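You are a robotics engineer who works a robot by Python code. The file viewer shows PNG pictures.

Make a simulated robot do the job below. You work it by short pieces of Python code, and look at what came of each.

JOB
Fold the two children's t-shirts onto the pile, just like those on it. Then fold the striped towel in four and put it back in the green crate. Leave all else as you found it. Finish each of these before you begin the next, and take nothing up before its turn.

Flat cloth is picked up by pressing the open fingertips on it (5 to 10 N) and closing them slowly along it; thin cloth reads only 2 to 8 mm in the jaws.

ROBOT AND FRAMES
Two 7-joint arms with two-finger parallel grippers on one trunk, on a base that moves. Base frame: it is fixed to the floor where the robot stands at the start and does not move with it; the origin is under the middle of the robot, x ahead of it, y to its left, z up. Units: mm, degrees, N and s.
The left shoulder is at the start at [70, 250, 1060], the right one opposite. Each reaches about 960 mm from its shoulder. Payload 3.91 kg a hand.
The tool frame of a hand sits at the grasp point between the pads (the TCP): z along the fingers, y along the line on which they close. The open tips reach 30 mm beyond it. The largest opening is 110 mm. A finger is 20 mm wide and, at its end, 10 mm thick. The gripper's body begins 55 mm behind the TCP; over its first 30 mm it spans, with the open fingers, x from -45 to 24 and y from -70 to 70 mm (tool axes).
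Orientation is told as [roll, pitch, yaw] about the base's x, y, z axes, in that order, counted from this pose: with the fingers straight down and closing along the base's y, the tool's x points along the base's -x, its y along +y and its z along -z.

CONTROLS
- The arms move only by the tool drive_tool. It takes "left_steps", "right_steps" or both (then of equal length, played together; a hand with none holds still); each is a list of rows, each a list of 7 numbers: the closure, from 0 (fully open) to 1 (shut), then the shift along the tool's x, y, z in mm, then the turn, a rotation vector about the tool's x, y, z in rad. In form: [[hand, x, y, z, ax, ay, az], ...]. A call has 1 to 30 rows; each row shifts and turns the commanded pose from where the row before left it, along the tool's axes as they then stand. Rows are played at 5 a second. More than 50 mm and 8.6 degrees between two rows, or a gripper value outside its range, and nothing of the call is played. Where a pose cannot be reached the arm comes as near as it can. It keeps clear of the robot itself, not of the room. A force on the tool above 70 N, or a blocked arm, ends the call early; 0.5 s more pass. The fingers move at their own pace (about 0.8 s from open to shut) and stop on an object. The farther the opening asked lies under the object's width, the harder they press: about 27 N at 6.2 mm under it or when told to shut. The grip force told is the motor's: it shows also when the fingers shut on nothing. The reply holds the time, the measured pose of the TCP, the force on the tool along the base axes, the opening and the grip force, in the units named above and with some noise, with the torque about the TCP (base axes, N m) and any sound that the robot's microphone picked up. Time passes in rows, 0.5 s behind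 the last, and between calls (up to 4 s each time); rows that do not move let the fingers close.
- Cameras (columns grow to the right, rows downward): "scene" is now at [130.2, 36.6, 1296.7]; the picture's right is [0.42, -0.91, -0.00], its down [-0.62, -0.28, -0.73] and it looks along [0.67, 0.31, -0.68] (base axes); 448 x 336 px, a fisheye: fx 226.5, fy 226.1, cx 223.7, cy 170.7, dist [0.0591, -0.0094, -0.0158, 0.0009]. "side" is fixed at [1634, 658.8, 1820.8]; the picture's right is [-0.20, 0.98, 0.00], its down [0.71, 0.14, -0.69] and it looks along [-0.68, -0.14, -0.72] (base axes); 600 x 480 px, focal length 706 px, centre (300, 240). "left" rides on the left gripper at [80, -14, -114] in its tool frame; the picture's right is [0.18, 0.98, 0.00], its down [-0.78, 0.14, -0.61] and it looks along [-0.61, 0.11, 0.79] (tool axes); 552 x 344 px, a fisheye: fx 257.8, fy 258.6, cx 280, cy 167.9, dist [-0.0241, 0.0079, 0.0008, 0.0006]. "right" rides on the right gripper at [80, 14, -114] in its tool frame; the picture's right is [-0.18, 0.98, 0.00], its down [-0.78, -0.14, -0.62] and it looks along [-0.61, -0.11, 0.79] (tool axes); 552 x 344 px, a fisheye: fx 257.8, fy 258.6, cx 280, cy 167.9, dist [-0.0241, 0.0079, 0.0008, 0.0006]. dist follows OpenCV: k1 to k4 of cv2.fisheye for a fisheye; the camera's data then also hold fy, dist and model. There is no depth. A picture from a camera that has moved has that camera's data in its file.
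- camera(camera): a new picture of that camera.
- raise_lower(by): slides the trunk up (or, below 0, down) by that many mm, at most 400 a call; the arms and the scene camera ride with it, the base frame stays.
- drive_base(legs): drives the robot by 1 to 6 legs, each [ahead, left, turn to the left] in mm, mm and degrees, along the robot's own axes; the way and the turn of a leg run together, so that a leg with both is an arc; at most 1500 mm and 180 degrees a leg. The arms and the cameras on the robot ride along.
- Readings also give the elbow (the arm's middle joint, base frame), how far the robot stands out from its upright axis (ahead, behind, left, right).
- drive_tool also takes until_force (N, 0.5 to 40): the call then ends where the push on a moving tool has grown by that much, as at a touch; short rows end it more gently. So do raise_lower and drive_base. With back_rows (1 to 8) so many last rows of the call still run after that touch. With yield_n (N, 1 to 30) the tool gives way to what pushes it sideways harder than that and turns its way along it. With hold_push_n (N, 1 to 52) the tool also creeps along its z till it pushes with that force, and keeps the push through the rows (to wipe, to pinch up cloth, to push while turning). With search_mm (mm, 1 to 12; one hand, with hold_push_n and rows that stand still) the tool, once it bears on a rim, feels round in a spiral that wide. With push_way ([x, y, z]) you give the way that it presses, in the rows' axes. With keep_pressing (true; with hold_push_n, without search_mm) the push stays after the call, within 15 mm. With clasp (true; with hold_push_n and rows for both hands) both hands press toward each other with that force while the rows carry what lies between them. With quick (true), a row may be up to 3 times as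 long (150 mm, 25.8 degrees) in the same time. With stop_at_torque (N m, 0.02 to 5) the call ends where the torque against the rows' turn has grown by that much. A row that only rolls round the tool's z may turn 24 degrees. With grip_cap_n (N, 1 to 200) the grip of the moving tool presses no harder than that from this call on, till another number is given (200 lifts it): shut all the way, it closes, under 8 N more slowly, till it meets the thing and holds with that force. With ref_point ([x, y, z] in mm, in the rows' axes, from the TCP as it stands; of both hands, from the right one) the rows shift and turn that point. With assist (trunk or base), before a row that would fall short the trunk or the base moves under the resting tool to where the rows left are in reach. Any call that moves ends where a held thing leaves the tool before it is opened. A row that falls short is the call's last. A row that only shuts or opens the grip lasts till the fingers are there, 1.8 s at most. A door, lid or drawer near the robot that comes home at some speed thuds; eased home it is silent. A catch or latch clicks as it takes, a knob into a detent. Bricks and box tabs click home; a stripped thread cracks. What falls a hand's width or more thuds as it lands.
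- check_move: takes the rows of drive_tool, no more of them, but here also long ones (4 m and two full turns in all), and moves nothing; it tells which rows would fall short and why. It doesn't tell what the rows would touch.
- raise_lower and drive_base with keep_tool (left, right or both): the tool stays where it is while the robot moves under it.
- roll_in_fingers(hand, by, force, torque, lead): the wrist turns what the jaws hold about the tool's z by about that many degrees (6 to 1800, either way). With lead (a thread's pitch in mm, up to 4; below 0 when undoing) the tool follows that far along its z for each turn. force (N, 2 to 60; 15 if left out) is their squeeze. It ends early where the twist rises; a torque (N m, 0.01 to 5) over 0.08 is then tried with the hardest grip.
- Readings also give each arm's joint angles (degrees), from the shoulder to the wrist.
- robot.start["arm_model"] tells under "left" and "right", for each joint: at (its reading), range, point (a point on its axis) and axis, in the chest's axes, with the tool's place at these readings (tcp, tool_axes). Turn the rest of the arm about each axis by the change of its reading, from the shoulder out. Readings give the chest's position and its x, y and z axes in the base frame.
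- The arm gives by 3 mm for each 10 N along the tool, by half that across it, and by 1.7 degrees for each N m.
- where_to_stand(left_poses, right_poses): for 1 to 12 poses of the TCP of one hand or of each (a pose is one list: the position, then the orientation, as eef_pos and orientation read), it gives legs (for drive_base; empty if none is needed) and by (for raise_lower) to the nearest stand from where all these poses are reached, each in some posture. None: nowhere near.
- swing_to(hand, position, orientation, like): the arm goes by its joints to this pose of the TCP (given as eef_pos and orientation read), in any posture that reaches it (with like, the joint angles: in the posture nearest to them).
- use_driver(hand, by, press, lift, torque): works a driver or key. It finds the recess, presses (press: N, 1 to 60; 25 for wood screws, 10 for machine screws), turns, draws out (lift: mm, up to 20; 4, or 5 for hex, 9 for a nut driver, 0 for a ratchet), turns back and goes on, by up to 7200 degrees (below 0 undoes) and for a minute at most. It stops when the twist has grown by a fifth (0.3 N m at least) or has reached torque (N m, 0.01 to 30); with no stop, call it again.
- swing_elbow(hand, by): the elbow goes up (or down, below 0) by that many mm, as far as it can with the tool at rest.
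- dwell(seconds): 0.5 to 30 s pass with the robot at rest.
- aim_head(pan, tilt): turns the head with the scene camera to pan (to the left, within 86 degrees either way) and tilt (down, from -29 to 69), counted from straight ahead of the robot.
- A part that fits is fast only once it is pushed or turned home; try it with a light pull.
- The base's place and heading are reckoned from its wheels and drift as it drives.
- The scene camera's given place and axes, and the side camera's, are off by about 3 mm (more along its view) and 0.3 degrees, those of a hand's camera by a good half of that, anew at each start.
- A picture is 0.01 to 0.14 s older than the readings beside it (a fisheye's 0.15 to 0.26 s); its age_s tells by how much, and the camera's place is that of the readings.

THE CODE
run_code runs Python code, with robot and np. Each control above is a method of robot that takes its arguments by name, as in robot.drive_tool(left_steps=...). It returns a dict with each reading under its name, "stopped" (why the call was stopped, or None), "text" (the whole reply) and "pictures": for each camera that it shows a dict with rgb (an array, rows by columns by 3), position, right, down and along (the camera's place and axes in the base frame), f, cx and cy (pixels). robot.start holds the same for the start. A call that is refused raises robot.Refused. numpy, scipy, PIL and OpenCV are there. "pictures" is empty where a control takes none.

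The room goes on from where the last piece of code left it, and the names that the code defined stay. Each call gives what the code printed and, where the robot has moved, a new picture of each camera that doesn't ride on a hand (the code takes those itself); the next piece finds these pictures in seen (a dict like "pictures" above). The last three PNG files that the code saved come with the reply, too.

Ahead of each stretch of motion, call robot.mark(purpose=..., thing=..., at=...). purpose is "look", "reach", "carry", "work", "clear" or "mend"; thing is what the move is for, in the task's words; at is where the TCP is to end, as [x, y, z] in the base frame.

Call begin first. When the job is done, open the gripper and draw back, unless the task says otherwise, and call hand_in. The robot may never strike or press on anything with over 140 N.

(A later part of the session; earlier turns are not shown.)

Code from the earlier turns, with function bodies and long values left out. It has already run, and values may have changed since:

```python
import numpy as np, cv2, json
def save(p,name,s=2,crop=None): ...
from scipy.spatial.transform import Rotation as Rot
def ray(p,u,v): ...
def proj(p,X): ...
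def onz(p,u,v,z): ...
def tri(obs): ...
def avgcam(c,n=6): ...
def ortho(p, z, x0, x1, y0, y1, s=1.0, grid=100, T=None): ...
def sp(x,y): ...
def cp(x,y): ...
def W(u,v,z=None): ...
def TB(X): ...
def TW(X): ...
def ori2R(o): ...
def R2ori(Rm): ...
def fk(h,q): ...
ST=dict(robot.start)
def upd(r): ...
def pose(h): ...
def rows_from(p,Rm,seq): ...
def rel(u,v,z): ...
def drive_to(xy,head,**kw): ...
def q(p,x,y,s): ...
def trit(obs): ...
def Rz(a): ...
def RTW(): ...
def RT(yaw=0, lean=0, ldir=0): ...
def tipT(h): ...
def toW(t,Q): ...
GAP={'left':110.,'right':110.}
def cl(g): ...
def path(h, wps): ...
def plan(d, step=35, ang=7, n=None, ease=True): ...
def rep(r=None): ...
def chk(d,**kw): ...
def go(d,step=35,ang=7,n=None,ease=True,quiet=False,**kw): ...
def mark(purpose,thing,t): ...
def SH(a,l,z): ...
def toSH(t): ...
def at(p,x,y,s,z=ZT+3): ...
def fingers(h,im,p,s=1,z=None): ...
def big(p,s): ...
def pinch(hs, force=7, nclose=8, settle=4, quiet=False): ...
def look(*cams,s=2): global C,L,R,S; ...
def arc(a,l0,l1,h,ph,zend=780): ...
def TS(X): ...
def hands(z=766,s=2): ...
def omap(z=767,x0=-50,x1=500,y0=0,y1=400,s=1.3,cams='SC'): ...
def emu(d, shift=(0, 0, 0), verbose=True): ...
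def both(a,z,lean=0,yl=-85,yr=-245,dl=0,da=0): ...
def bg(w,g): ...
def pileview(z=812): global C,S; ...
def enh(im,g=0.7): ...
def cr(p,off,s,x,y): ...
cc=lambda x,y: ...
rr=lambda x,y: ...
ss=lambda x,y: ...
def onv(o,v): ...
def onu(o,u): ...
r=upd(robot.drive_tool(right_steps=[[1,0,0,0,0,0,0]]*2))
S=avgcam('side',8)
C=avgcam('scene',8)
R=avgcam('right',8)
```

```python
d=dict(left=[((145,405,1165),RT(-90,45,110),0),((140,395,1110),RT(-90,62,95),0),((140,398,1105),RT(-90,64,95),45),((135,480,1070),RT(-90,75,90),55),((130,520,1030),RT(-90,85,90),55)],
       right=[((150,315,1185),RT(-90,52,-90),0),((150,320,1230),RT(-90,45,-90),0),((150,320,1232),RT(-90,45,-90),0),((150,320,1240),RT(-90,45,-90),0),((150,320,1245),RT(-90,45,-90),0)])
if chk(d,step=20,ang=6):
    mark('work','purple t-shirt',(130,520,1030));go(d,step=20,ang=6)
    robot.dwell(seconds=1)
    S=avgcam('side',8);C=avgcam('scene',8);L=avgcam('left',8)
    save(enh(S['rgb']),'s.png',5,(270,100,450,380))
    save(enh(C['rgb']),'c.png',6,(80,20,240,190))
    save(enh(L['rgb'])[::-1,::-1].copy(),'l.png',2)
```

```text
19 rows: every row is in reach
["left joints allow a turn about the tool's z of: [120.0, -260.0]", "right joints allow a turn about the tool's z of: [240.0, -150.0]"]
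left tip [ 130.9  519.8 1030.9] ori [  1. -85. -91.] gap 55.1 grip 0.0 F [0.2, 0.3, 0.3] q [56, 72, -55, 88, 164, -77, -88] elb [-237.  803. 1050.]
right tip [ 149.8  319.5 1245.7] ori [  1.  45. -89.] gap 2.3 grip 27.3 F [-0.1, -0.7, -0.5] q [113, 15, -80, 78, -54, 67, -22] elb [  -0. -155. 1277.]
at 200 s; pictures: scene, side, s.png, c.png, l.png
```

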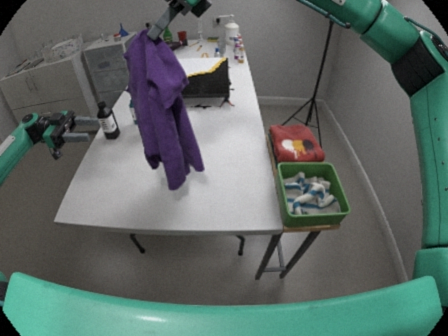

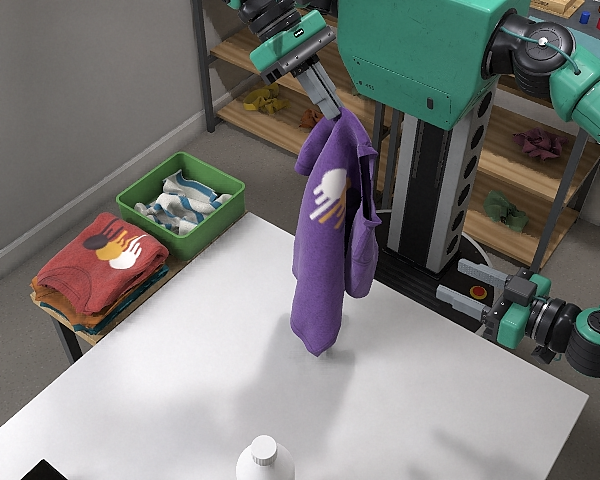

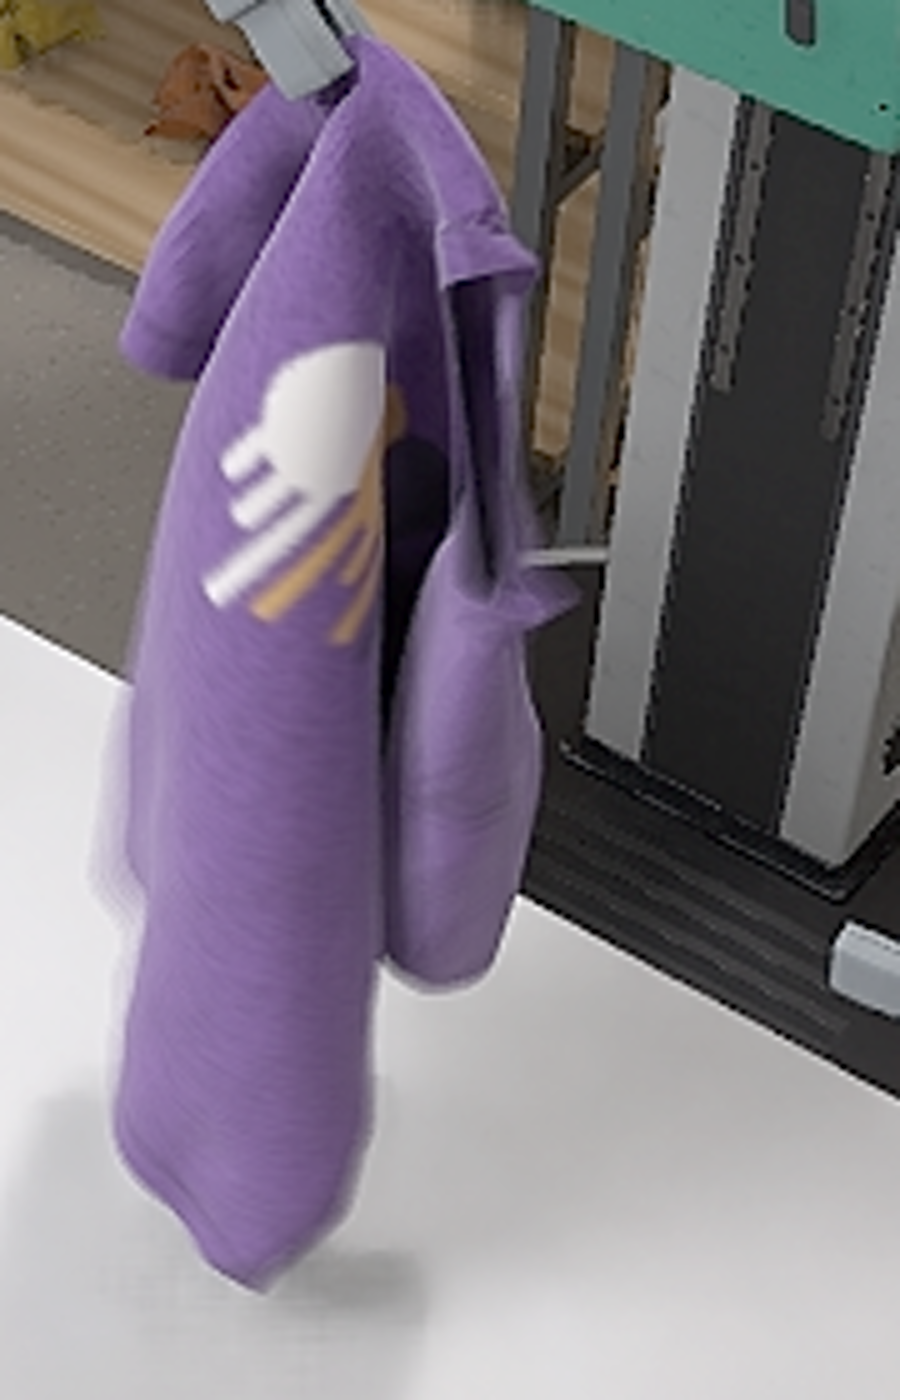

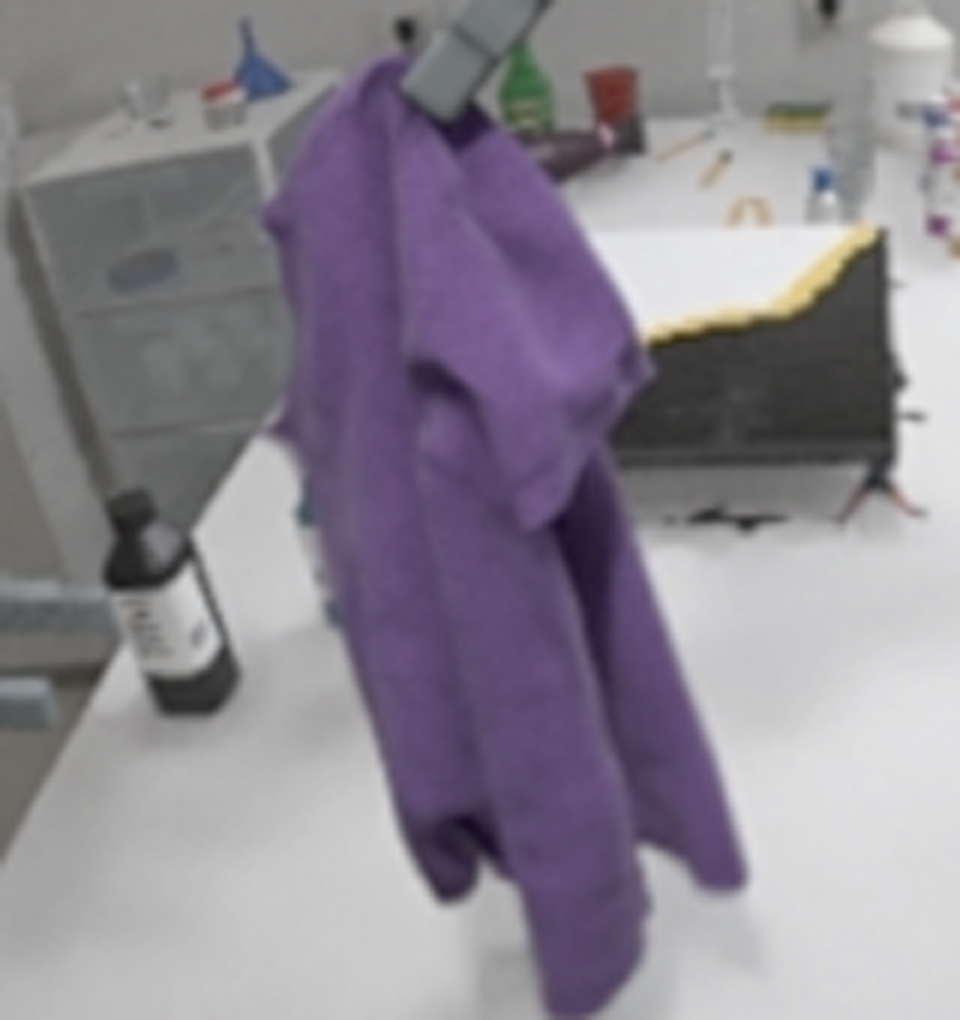

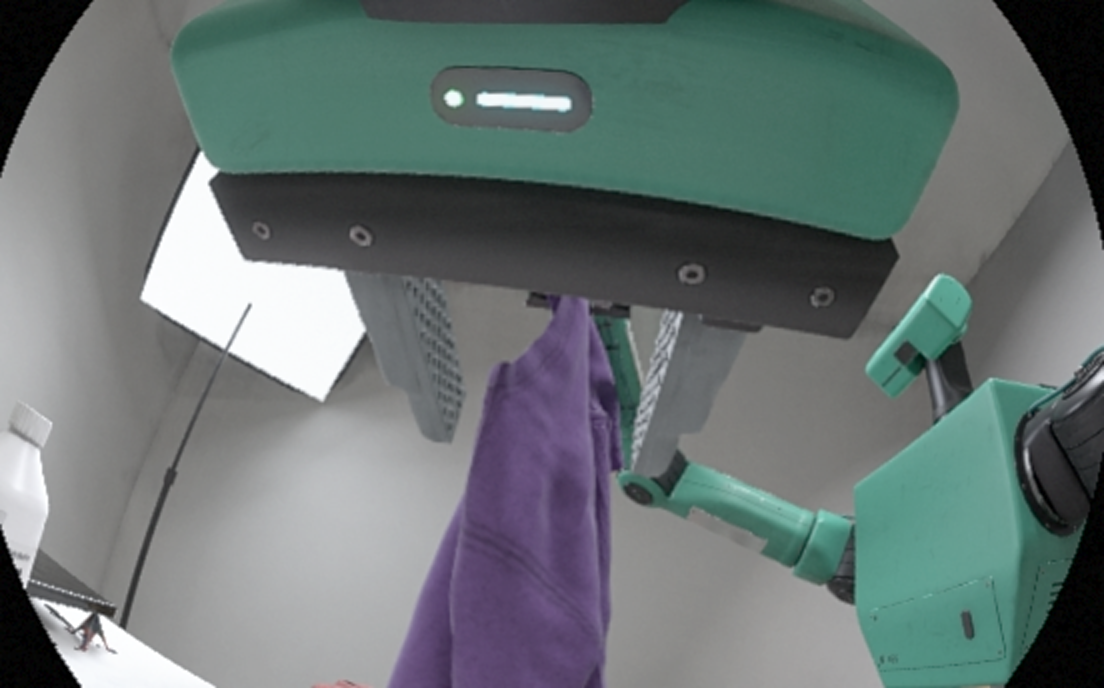

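```python
upd(robot.dwell(seconds=1.5))
S=avgcam('side',6);C=avgcam('scene',6);L=avgcam('left',6)
save(enh(S['rgb']),'s.png',8,(310,170,420,320))
save(enh(C['rgb']),'c.png',8,(110,60,220,195))
save(enh(L['rgb']),'l.png',5,(200,0,380,220))
```

```text
at 202 s; pictures: scene, side, s.png, c.png, l.png
```

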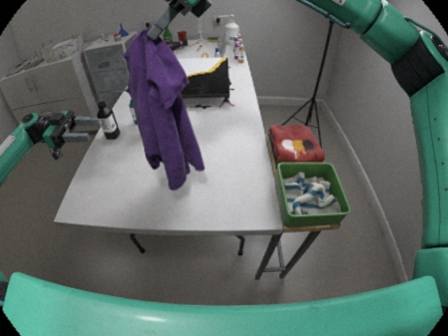

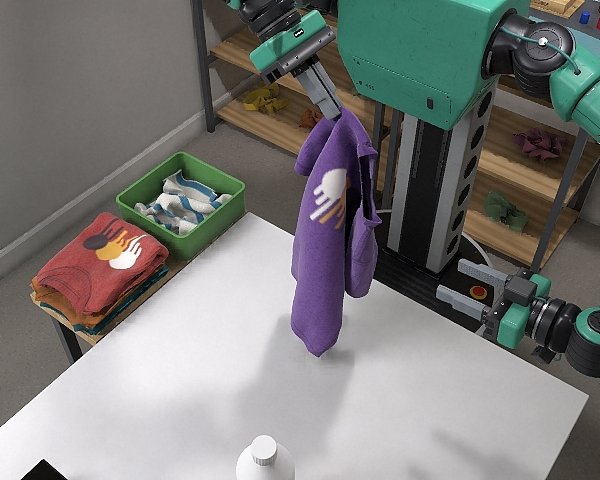

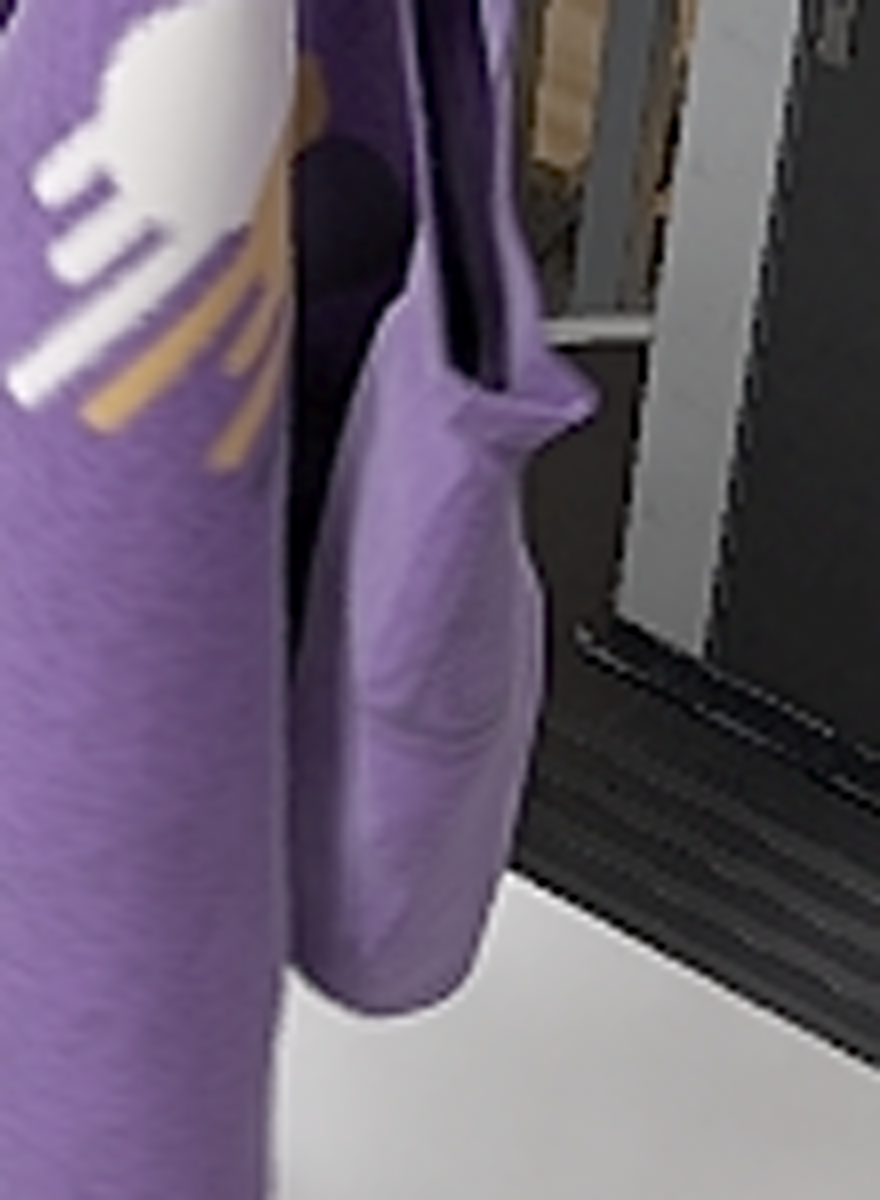

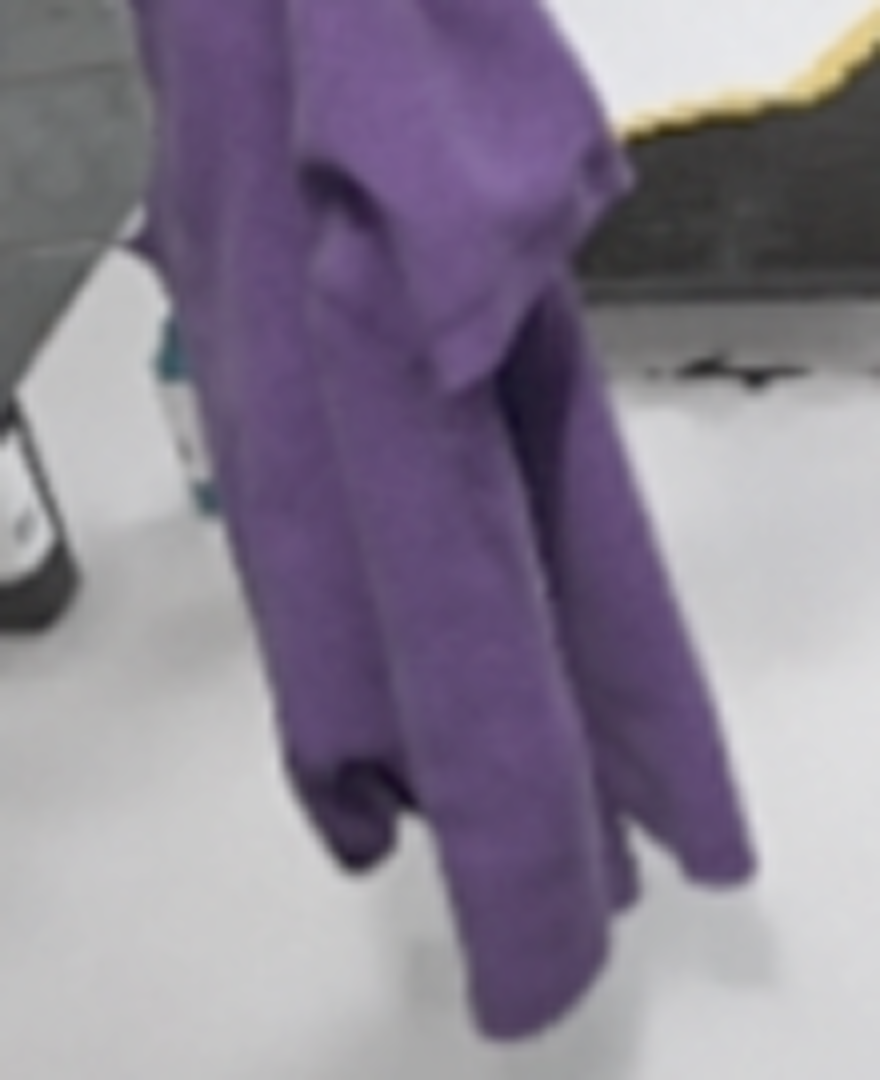

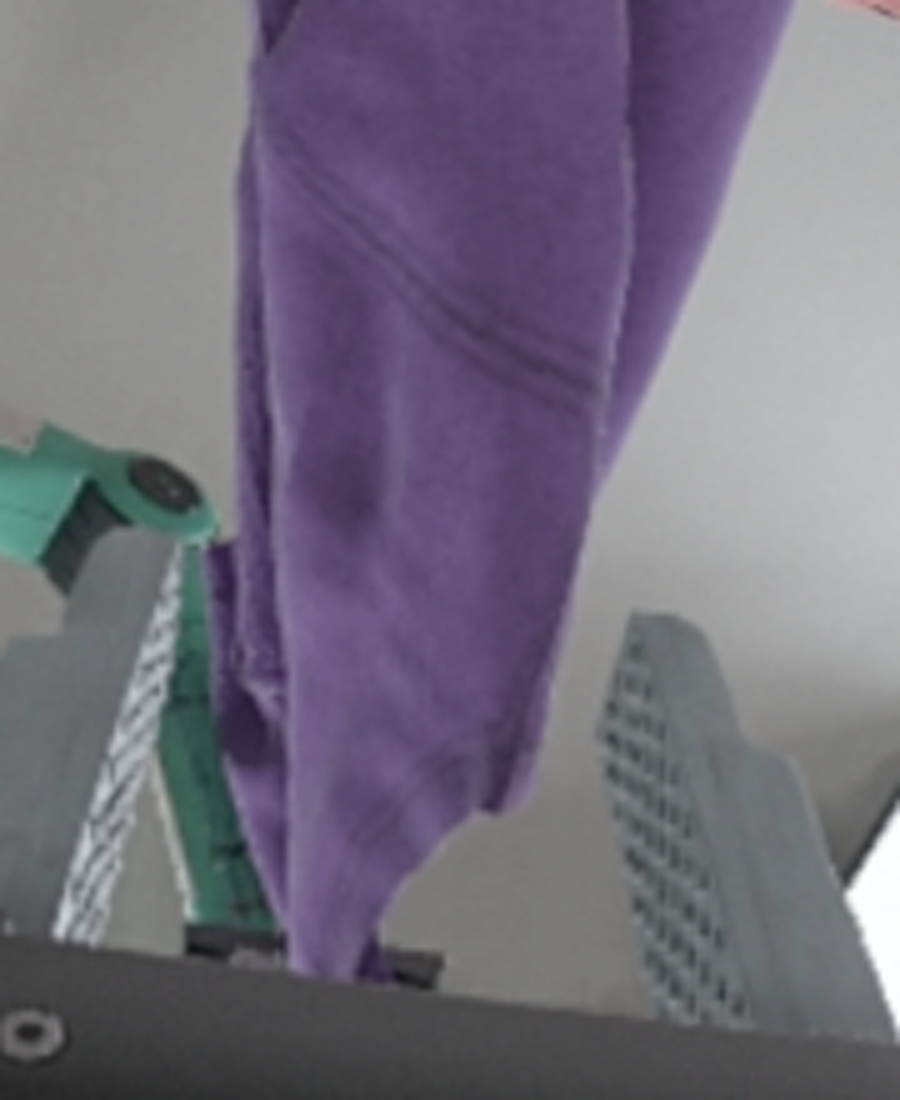

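```python
ll=lambda x,y:cr(L,(200,0),5,x,y); ss=lambda x,y:cr(S,(310,170),8,x,y); cc=lambda x,y:cr(C,(110,60),8,x,y)
print('neck pt',trit([ll(500,810),ss(595,405),cc(120,243)]))
for sx,sy in [(360,705),(420,735),(490,730)]: print('seam far',trit([ll(595,395),ss(sx,sy)]))
for lx,ly in [(480,340),(400,270),(290,160)]: print('seam back',trit([ll(lx,ly),ss(505,720)]))
print('cuff',trit([ss(375,1015),cc(355,870)]))
```

```text
neck pt (array([ 170.2,  417.7, 1113.2]), [[-1.2, 0.5], [-1.9, 0.7], [-0.7, 0.1]])
seam far (array([ 178.1,  382.4, 1020.4]), [[0.7, -0.3], [0.2, -0.5]])
seam far (array([ 175.5,  394.8, 1017.9]), [[0.8, -0.3], [0.2, -0.6]])
seam far (array([ 170.6,  405.8, 1017.8]), [[-2.0, 1.0], [-0.7, 1.4]])
seam back (array([ 150.2,  400.5, 1007.7]), [[3.4, -1.7], [1.2, -2.3]])
seam back (array([134.4, 394. , 994.3]), [[6.6, -3.4], [2.5, -4.3]])
seam back (array([110.8, 383.8, 972.1]), [[10.2, -5.3], [4.0, -6.3]])
cuff (array([136.6, 376.3, 878.8]), [[4.2, 0.6], [2.3, -0.9]])
at 202 s; pictures: none, as the robot has not moved
```

```python
d=dict(left=[((185,500,1028),RT(-108,85,72),50),((180,452,1022),RT(-122,85,58),44)],
       right=[((150,320,1245),RT(-78,45,-78),0),((150,320,1245),RT(-68,45,-68),0)])
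if chk(d,step=14,ang=4):
    mark('reach','purple t-shirt',(150,395,1019));go(d,step=14,ang=4)
    upd(robot.dwell(seconds=1.5))
    S=avgcam('side',6);C=avgcam('scene',6);L=avgcam('left',6)
    save(enh(S['rgb']),'s.png',8,(320,170,440,320))
    save(enh(C['rgb']),'c.png',8,(90,60,200,195))
    save(enh(L['rgb']),'l.png',5,(190,0,380,220))
```

```text
10 rows: every row is in reach
["left joints allow a turn about the tool's z of: [90.0, -260.0]", "right joints allow a turn about the tool's z of: [260.0, -130.0]"]
left tip [ 180.4  452.1 1021.7] ori [   2.  -85. -124.] gap 42.9 grip 0.1 F [0.0, 0.6, -0.5] q [64, 41, -48, 59, 149, -114, -83] elb [-73. 677. 996.]
right tip [ 150.1  320.5 1245.4] ori [ -1.  45. -68.] gap 2.3 grip 27.5 F [-0.2, -0.5, -0.5] q [108, 8, -74, 63, -47, 84, -46] elb [  18. -108. 1252.]
at 206 s; pictures: scene, side, s.png, c.png, l.png
```

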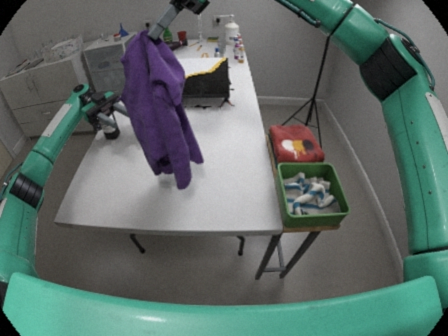

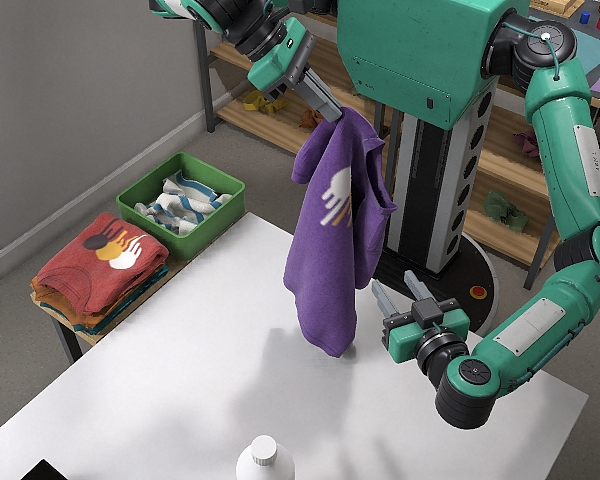

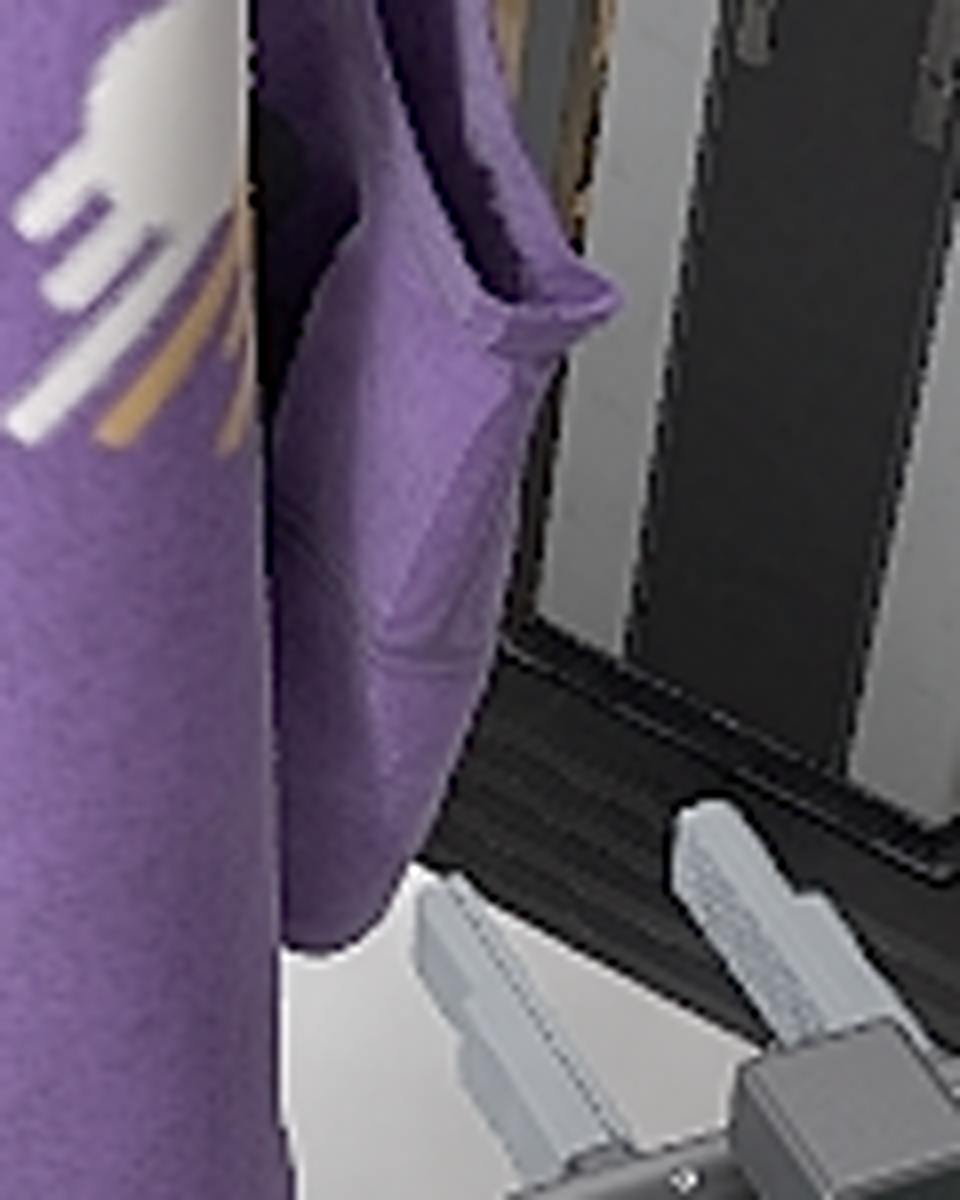

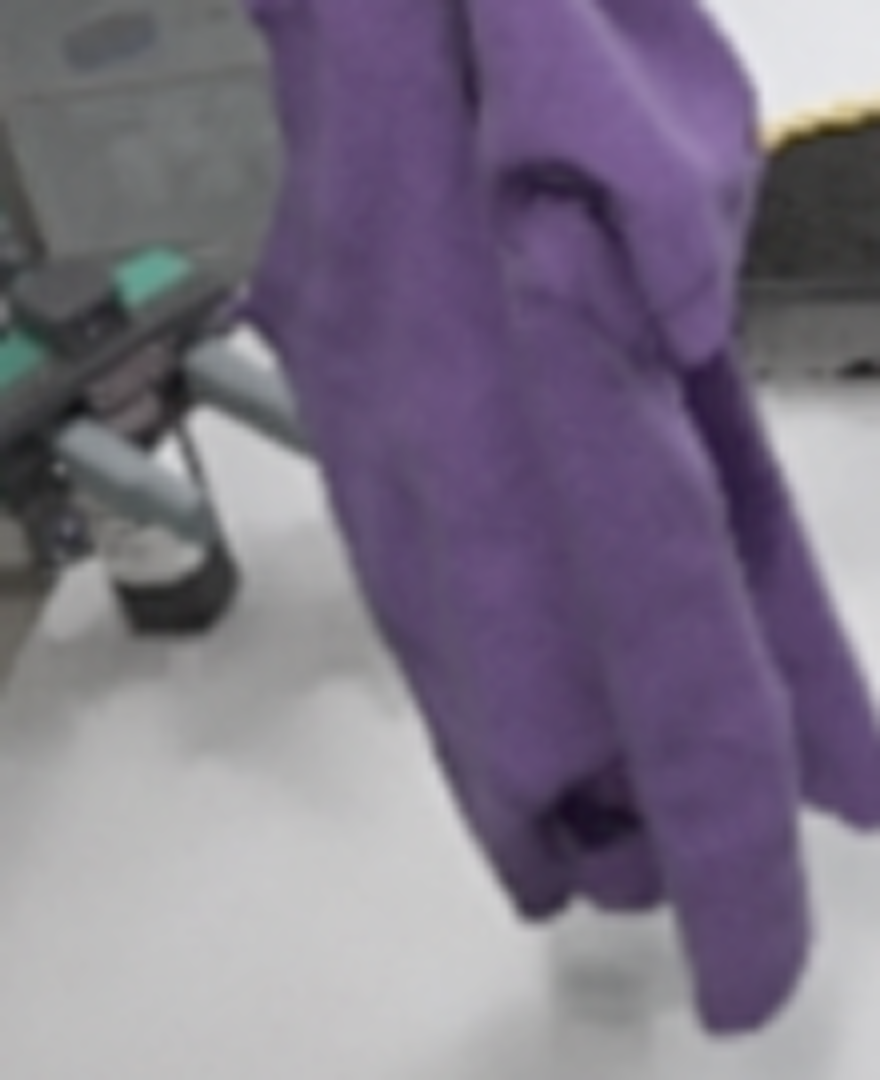

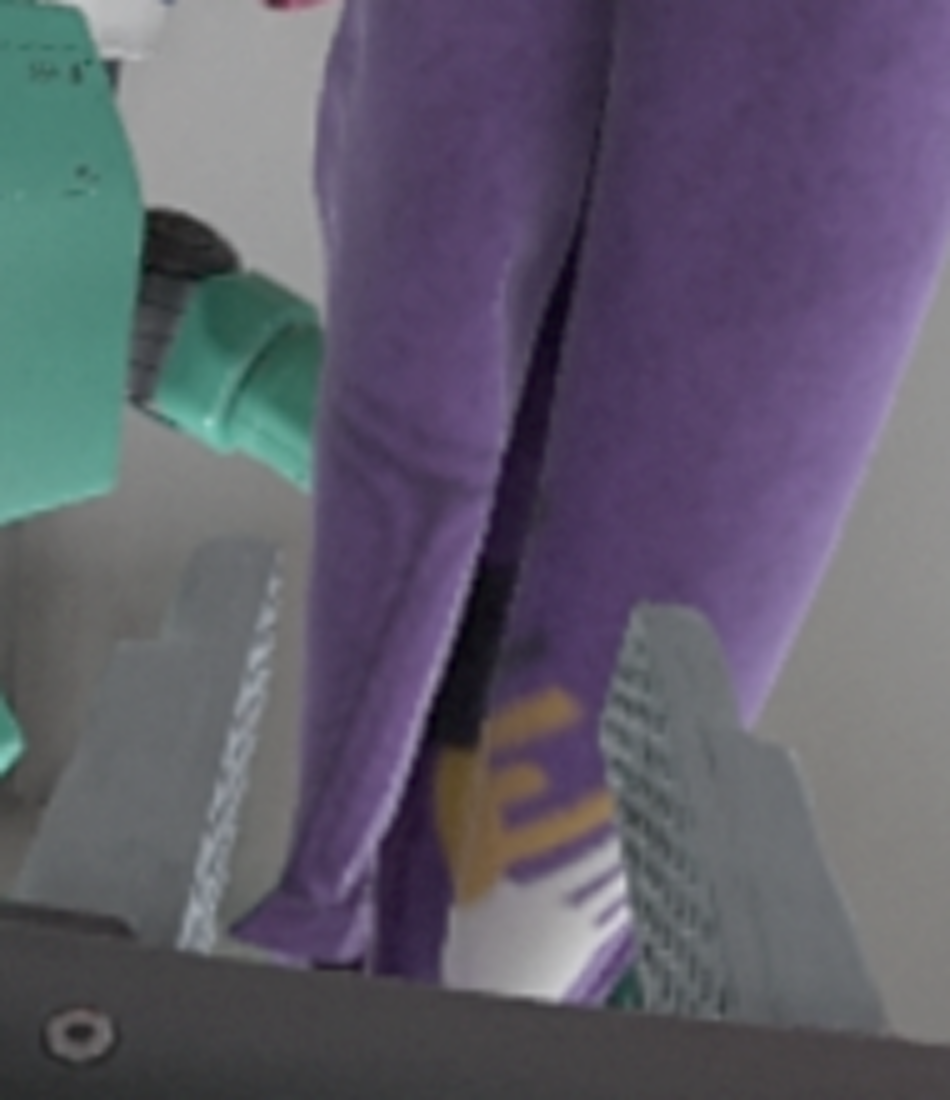

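```python
ll=lambda x,y:cr(L,(190,0),5,x,y); ss=lambda x,y:cr(S,(320,170),8,x,y)
a=trit([ll(490,478),ss(375,645)]);b=trit([ll(425,472),ss(440,660)]);c=trit([ll(340,425),ss(492,650)])
print(a,b,c,sep='\n')
t,Q=tipT('left')
for X in (a[0],b[0],c[0]): print(Q.T@(X-t))
```

```text
(array([ 151.7,  388.2, 1018.3]), [[1.6, -0.3], [0.8, -0.5]])
(array([ 145.9,  400.1, 1016.9]), [[2.3, -0.5], [1.1, -0.6]])
(array([ 131.7,  405. , 1011.4]), [[3.6, -0.8], [1.8, -0.8]])
[-2.75980659  9.46283017 69.54266979]
[-0.78274572 -1.778237   62.69141886]
[  4.36494019 -16.42420176  66.55108803]
at 206 s; pictures: none, as the robot has not moved
```

```python
t,Q=tipT('left')
d=dict(left=[(t+Q@[0,-3,50],Q,50),(t+Q@[0,-3,84],Q,50)])
if chk(d,step=14):
    go(d,step=14,quiet=True)
    r=upd(robot.drive_tool(left_steps=[[cl(g),0,0,0,0,0,0] for g in (36,22,10,0,0,0)]));GAP['left']=0;rep(r)
    S=avgcam('side',6);L=avgcam('left',6)
    save(enh(S['rgb']),'s.png',8,(320,170,440,320))
    save(enh(L['rgb']),'l.png',5,(190,0,380,220))
```

```text
7 rows: every row is in reach
["left joints allow a turn about the tool's z of: [110.0, -260.0]"]
left tip [ 133.1  382.9 1014.7] ori [   0.  -85. -122.] gap 3.0 grip 6.7 F [0.1, 0.6, -0.2] q [59, 44, -50, 77, 151, -100, -80] elb [-98. 694. 976.]
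right tip [ 150.3  320.5 1245.3] ori [ -1.  45. -68.] gap 2.3 grip 27.2 F [-0.2, -0.4, -0.3] q [108, 8, -74, 63, -47, 84, -46] elb [  18. -107. 1251.]
at 215 s; pictures: scene, side, s.png, l.png
```

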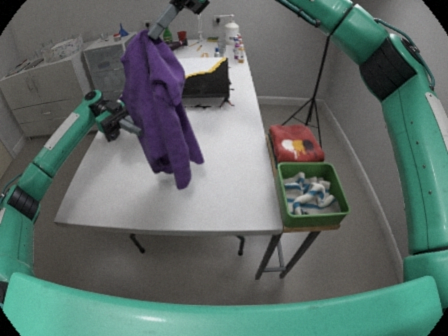

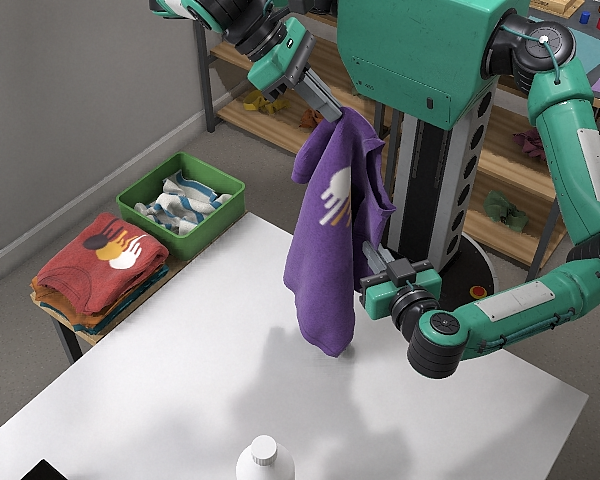

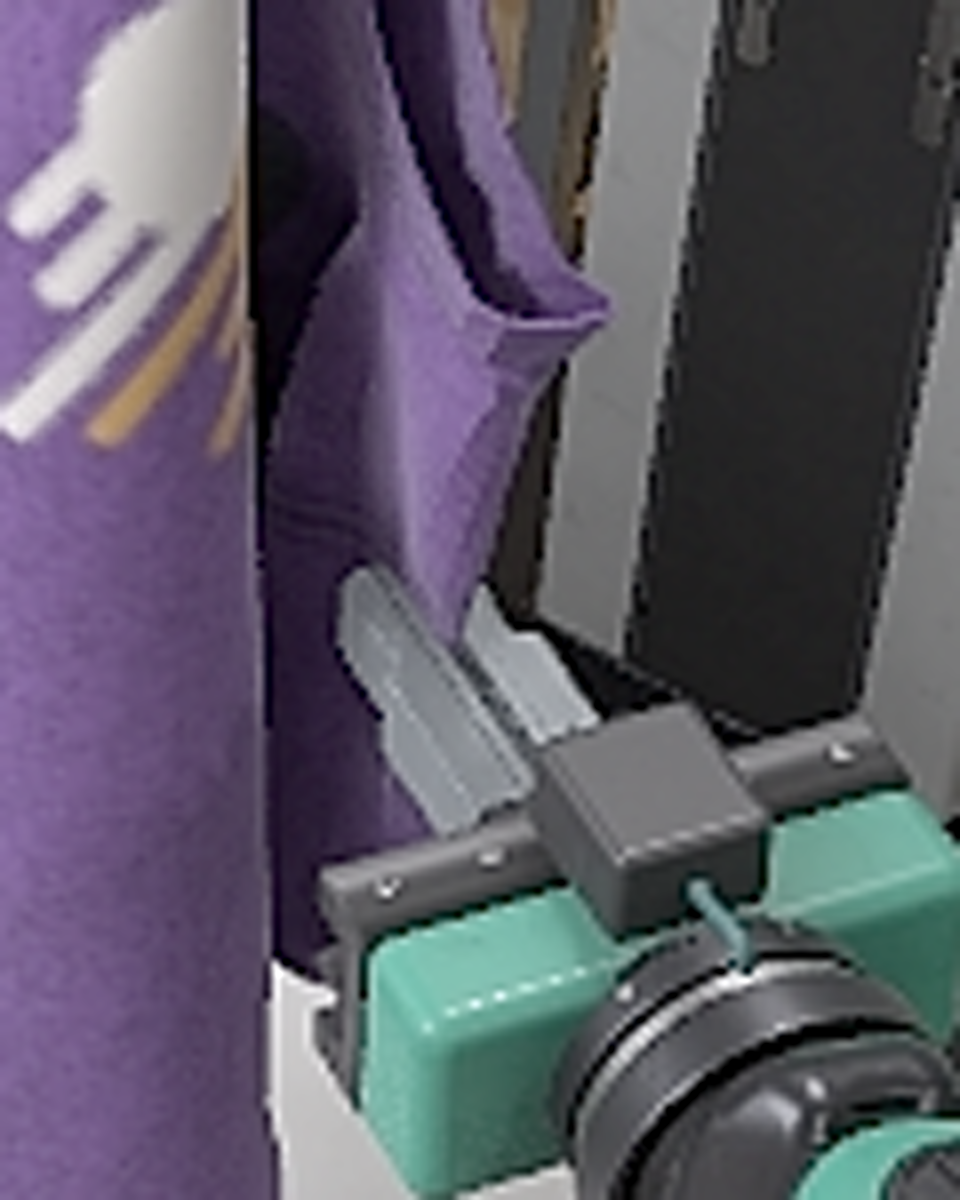

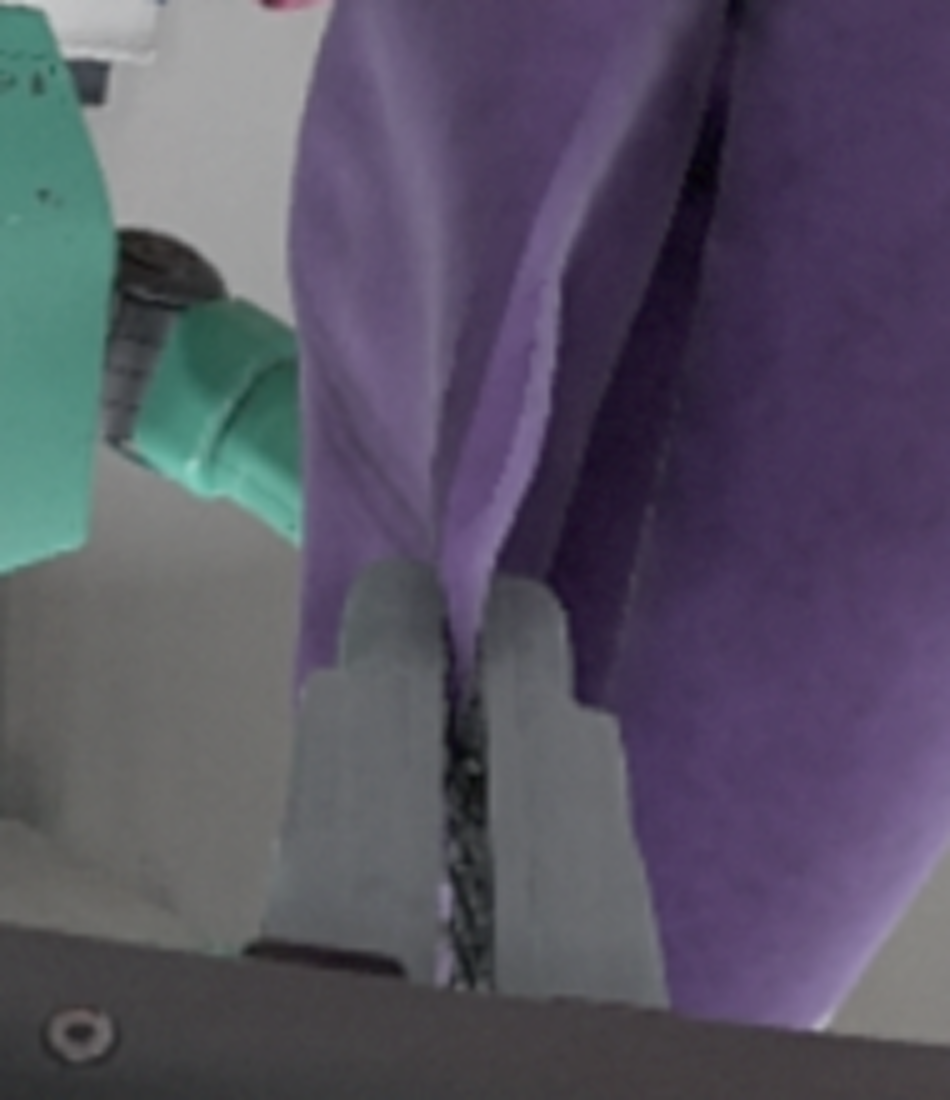

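```python
d=dict(left=[((135,430,1100),RT(-105,60,75),0),((140,438,1205),RT(-90,30,90),0)],
       right=[((145,255,1235),RT(-80,38,-80),0),((140,192,1205),RT(-90,30,-90),0)])
if chk(d,step=20,ang=5):
    mark('work','purple t-shirt',(140,438,1205));go(d,step=20,ang=5)
    upd(robot.dwell(seconds=1))
    S=avgcam('side',4);C=avgcam('scene',4)
    save(enh(S['rgb']),'s.png',4,(200,70,480,390))
    save(enh(C['rgb']),'c.png',5,(60,10,300,220))
```

```text
15 rows: every row is in reach
["left joints allow a turn about the tool's z of: [130.0, -220.0]", "right joints allow a turn about the tool's z of: [240.0, -150.0]"]
left tip [ 139.9  437.3 1204.9] ori [  0. -30. -90.] gap 3.0 grip 6.9 F [0.1, 0.3, -0.4] q [97, 50, -56, 89, 117, -106, -37] elb [ -92.  723. 1164.]
right tip [ 140.   192.  1203.7] ori [  0.  30. -90.] gap 2.3 grip 27.2 F [0.1, -0.4, 0.0] q [115, 26, -84, 87, -56, 80, -24] elb [ -27. -232. 1277.]
at 220 s; pictures: scene, side, s.png, c.png
```

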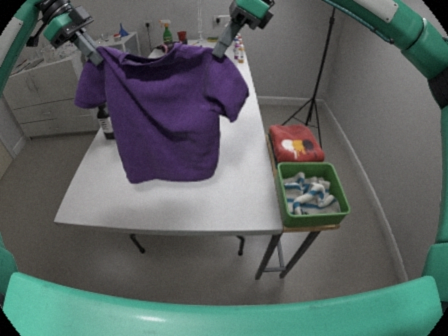

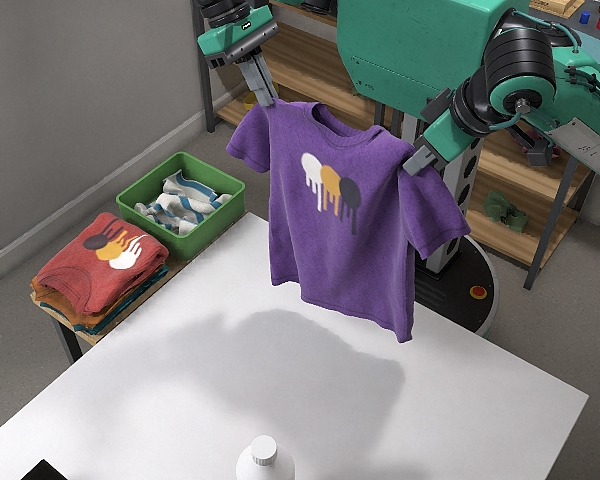

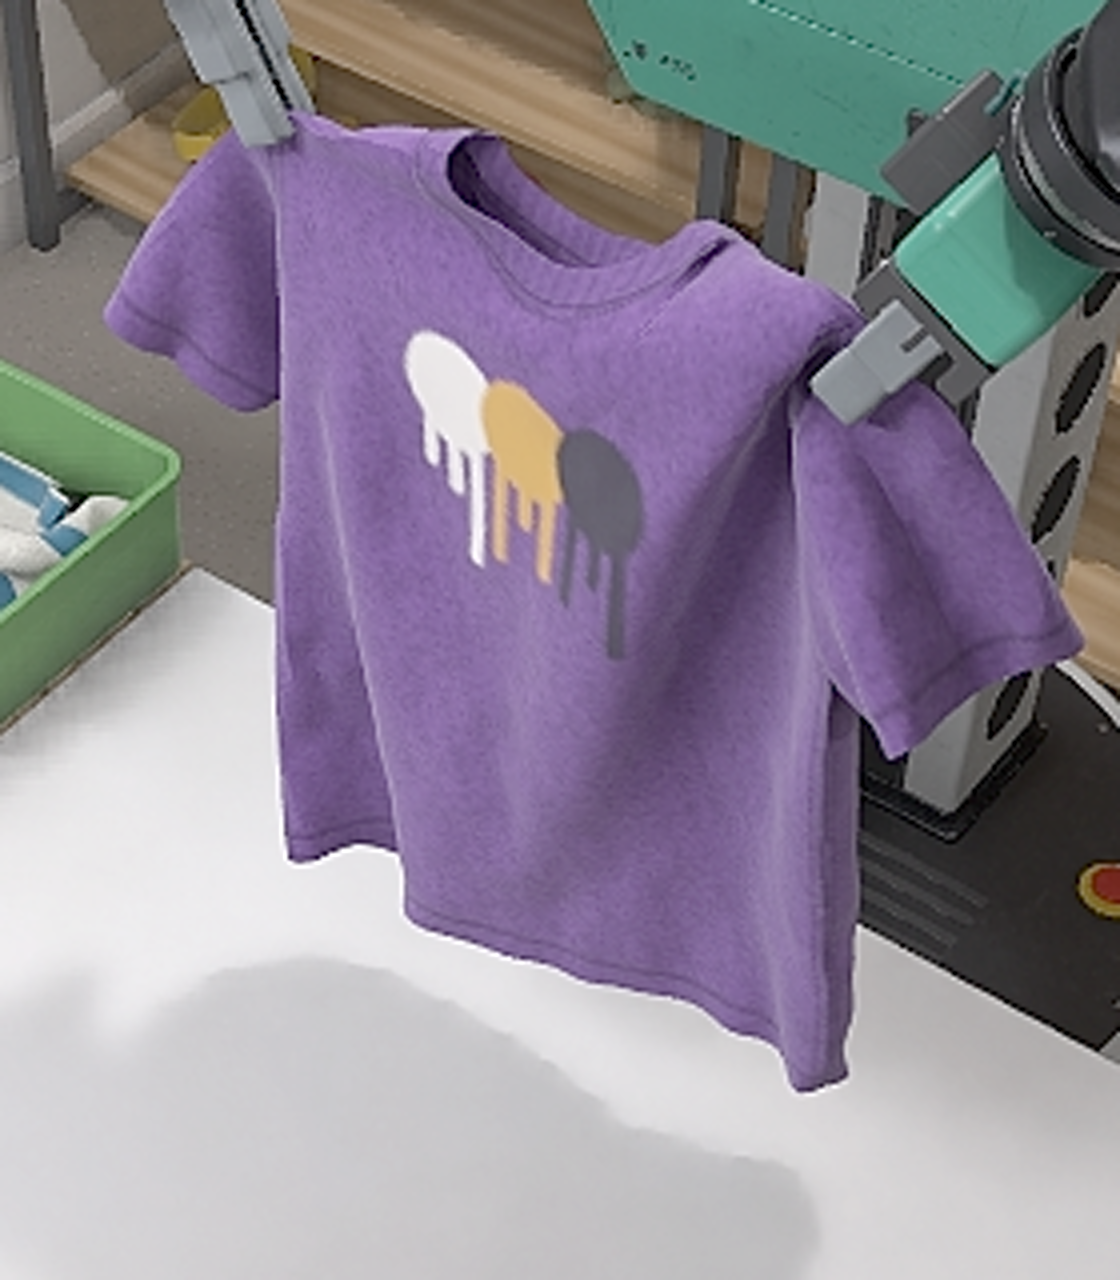

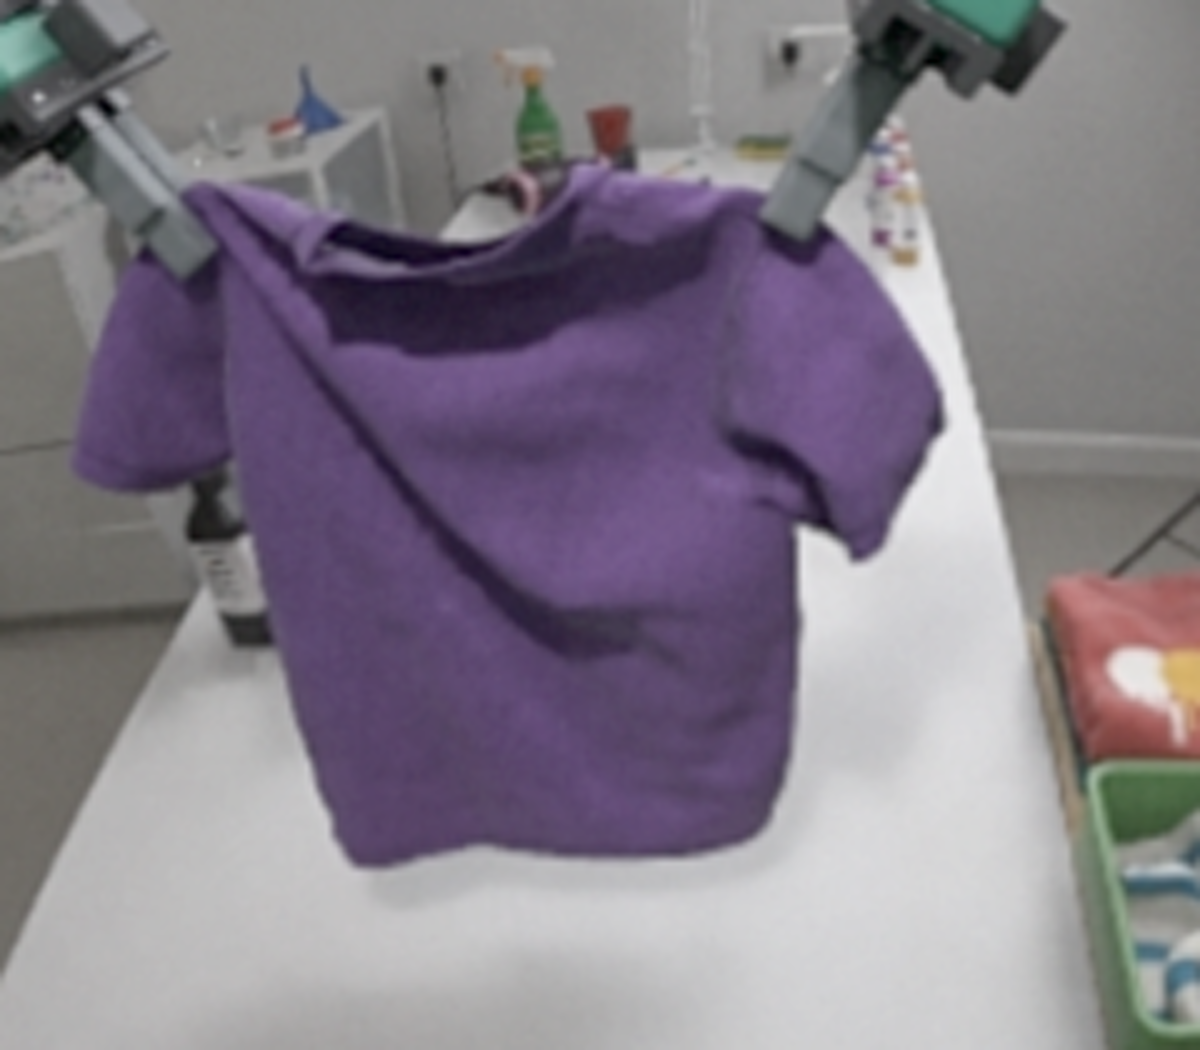

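```python
print('hem L',trit([cr(S,(200,70),4,805,1090),cr(C,(60,10),5,365,865)]))
def hold2(u,z,vc,out,back,w=129):
    # both grips on the shoulder line; out: lean to the sides, back: lean toward the robot
    B=Rot.from_rotvec([0,-np.radians(back),0]).as_matrix()
    return ((u,vc+w,z-1.5),B@RT(-90,out,90),0),((u,vc-w,z+1.5),B@RT(-90,out,-90),0)
ws=[hold2(30,1200,295,28,0,127),hold2(-55,1150,285,26,0),hold2(-60,1010,280,24,0),hold2(40,975,278,22,0),hold2(190,915,276,16,5),hold2(310,860,274,10,16)]
d=dict(left=[w[0] for w in ws],right=[w[1] for w in ws])
if chk(d,step=26,ang=5):
    mark('carry','purple t-shirt',(405,403,785));go(d,step=26,ang=5)
    SO=np.array([0.,0]);SA=0
    look('c','s');omap(768,x0=-100,x1=500,y0=-50,y1=600,s=1.2)
```

```text
hem L (array([131.5, 464.9, 815.6]), [[1.9, 0.1], [0.9, -0.3]])
33 rows: every row is in reach
["left joints allow a turn about the tool's z of: [120.0, -230.0]", "right joints allow a turn about the tool's z of: [220.0, -130.0]"]
left tip [309.4 403.5 857.9] ori [ 17.  -9. -93.] gap 3.0 grip 7.5 F [-0.2, -0.1, 0.2] q [76, 40, -76, 82, 75, -75, -50] elb [ -48.  668. 1049.]
right tip [311.1 143.3 862.2] ori [ 17.  10. -87.] gap 2.3 grip 27.2 F [-0.3, -0.2, 0.0] q [96, 19, -107, 76, -90, 59, -32] elb [  24. -181. 1156.]
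at 229 s; pictures: scene, side, c.png, s.png, o.png
```

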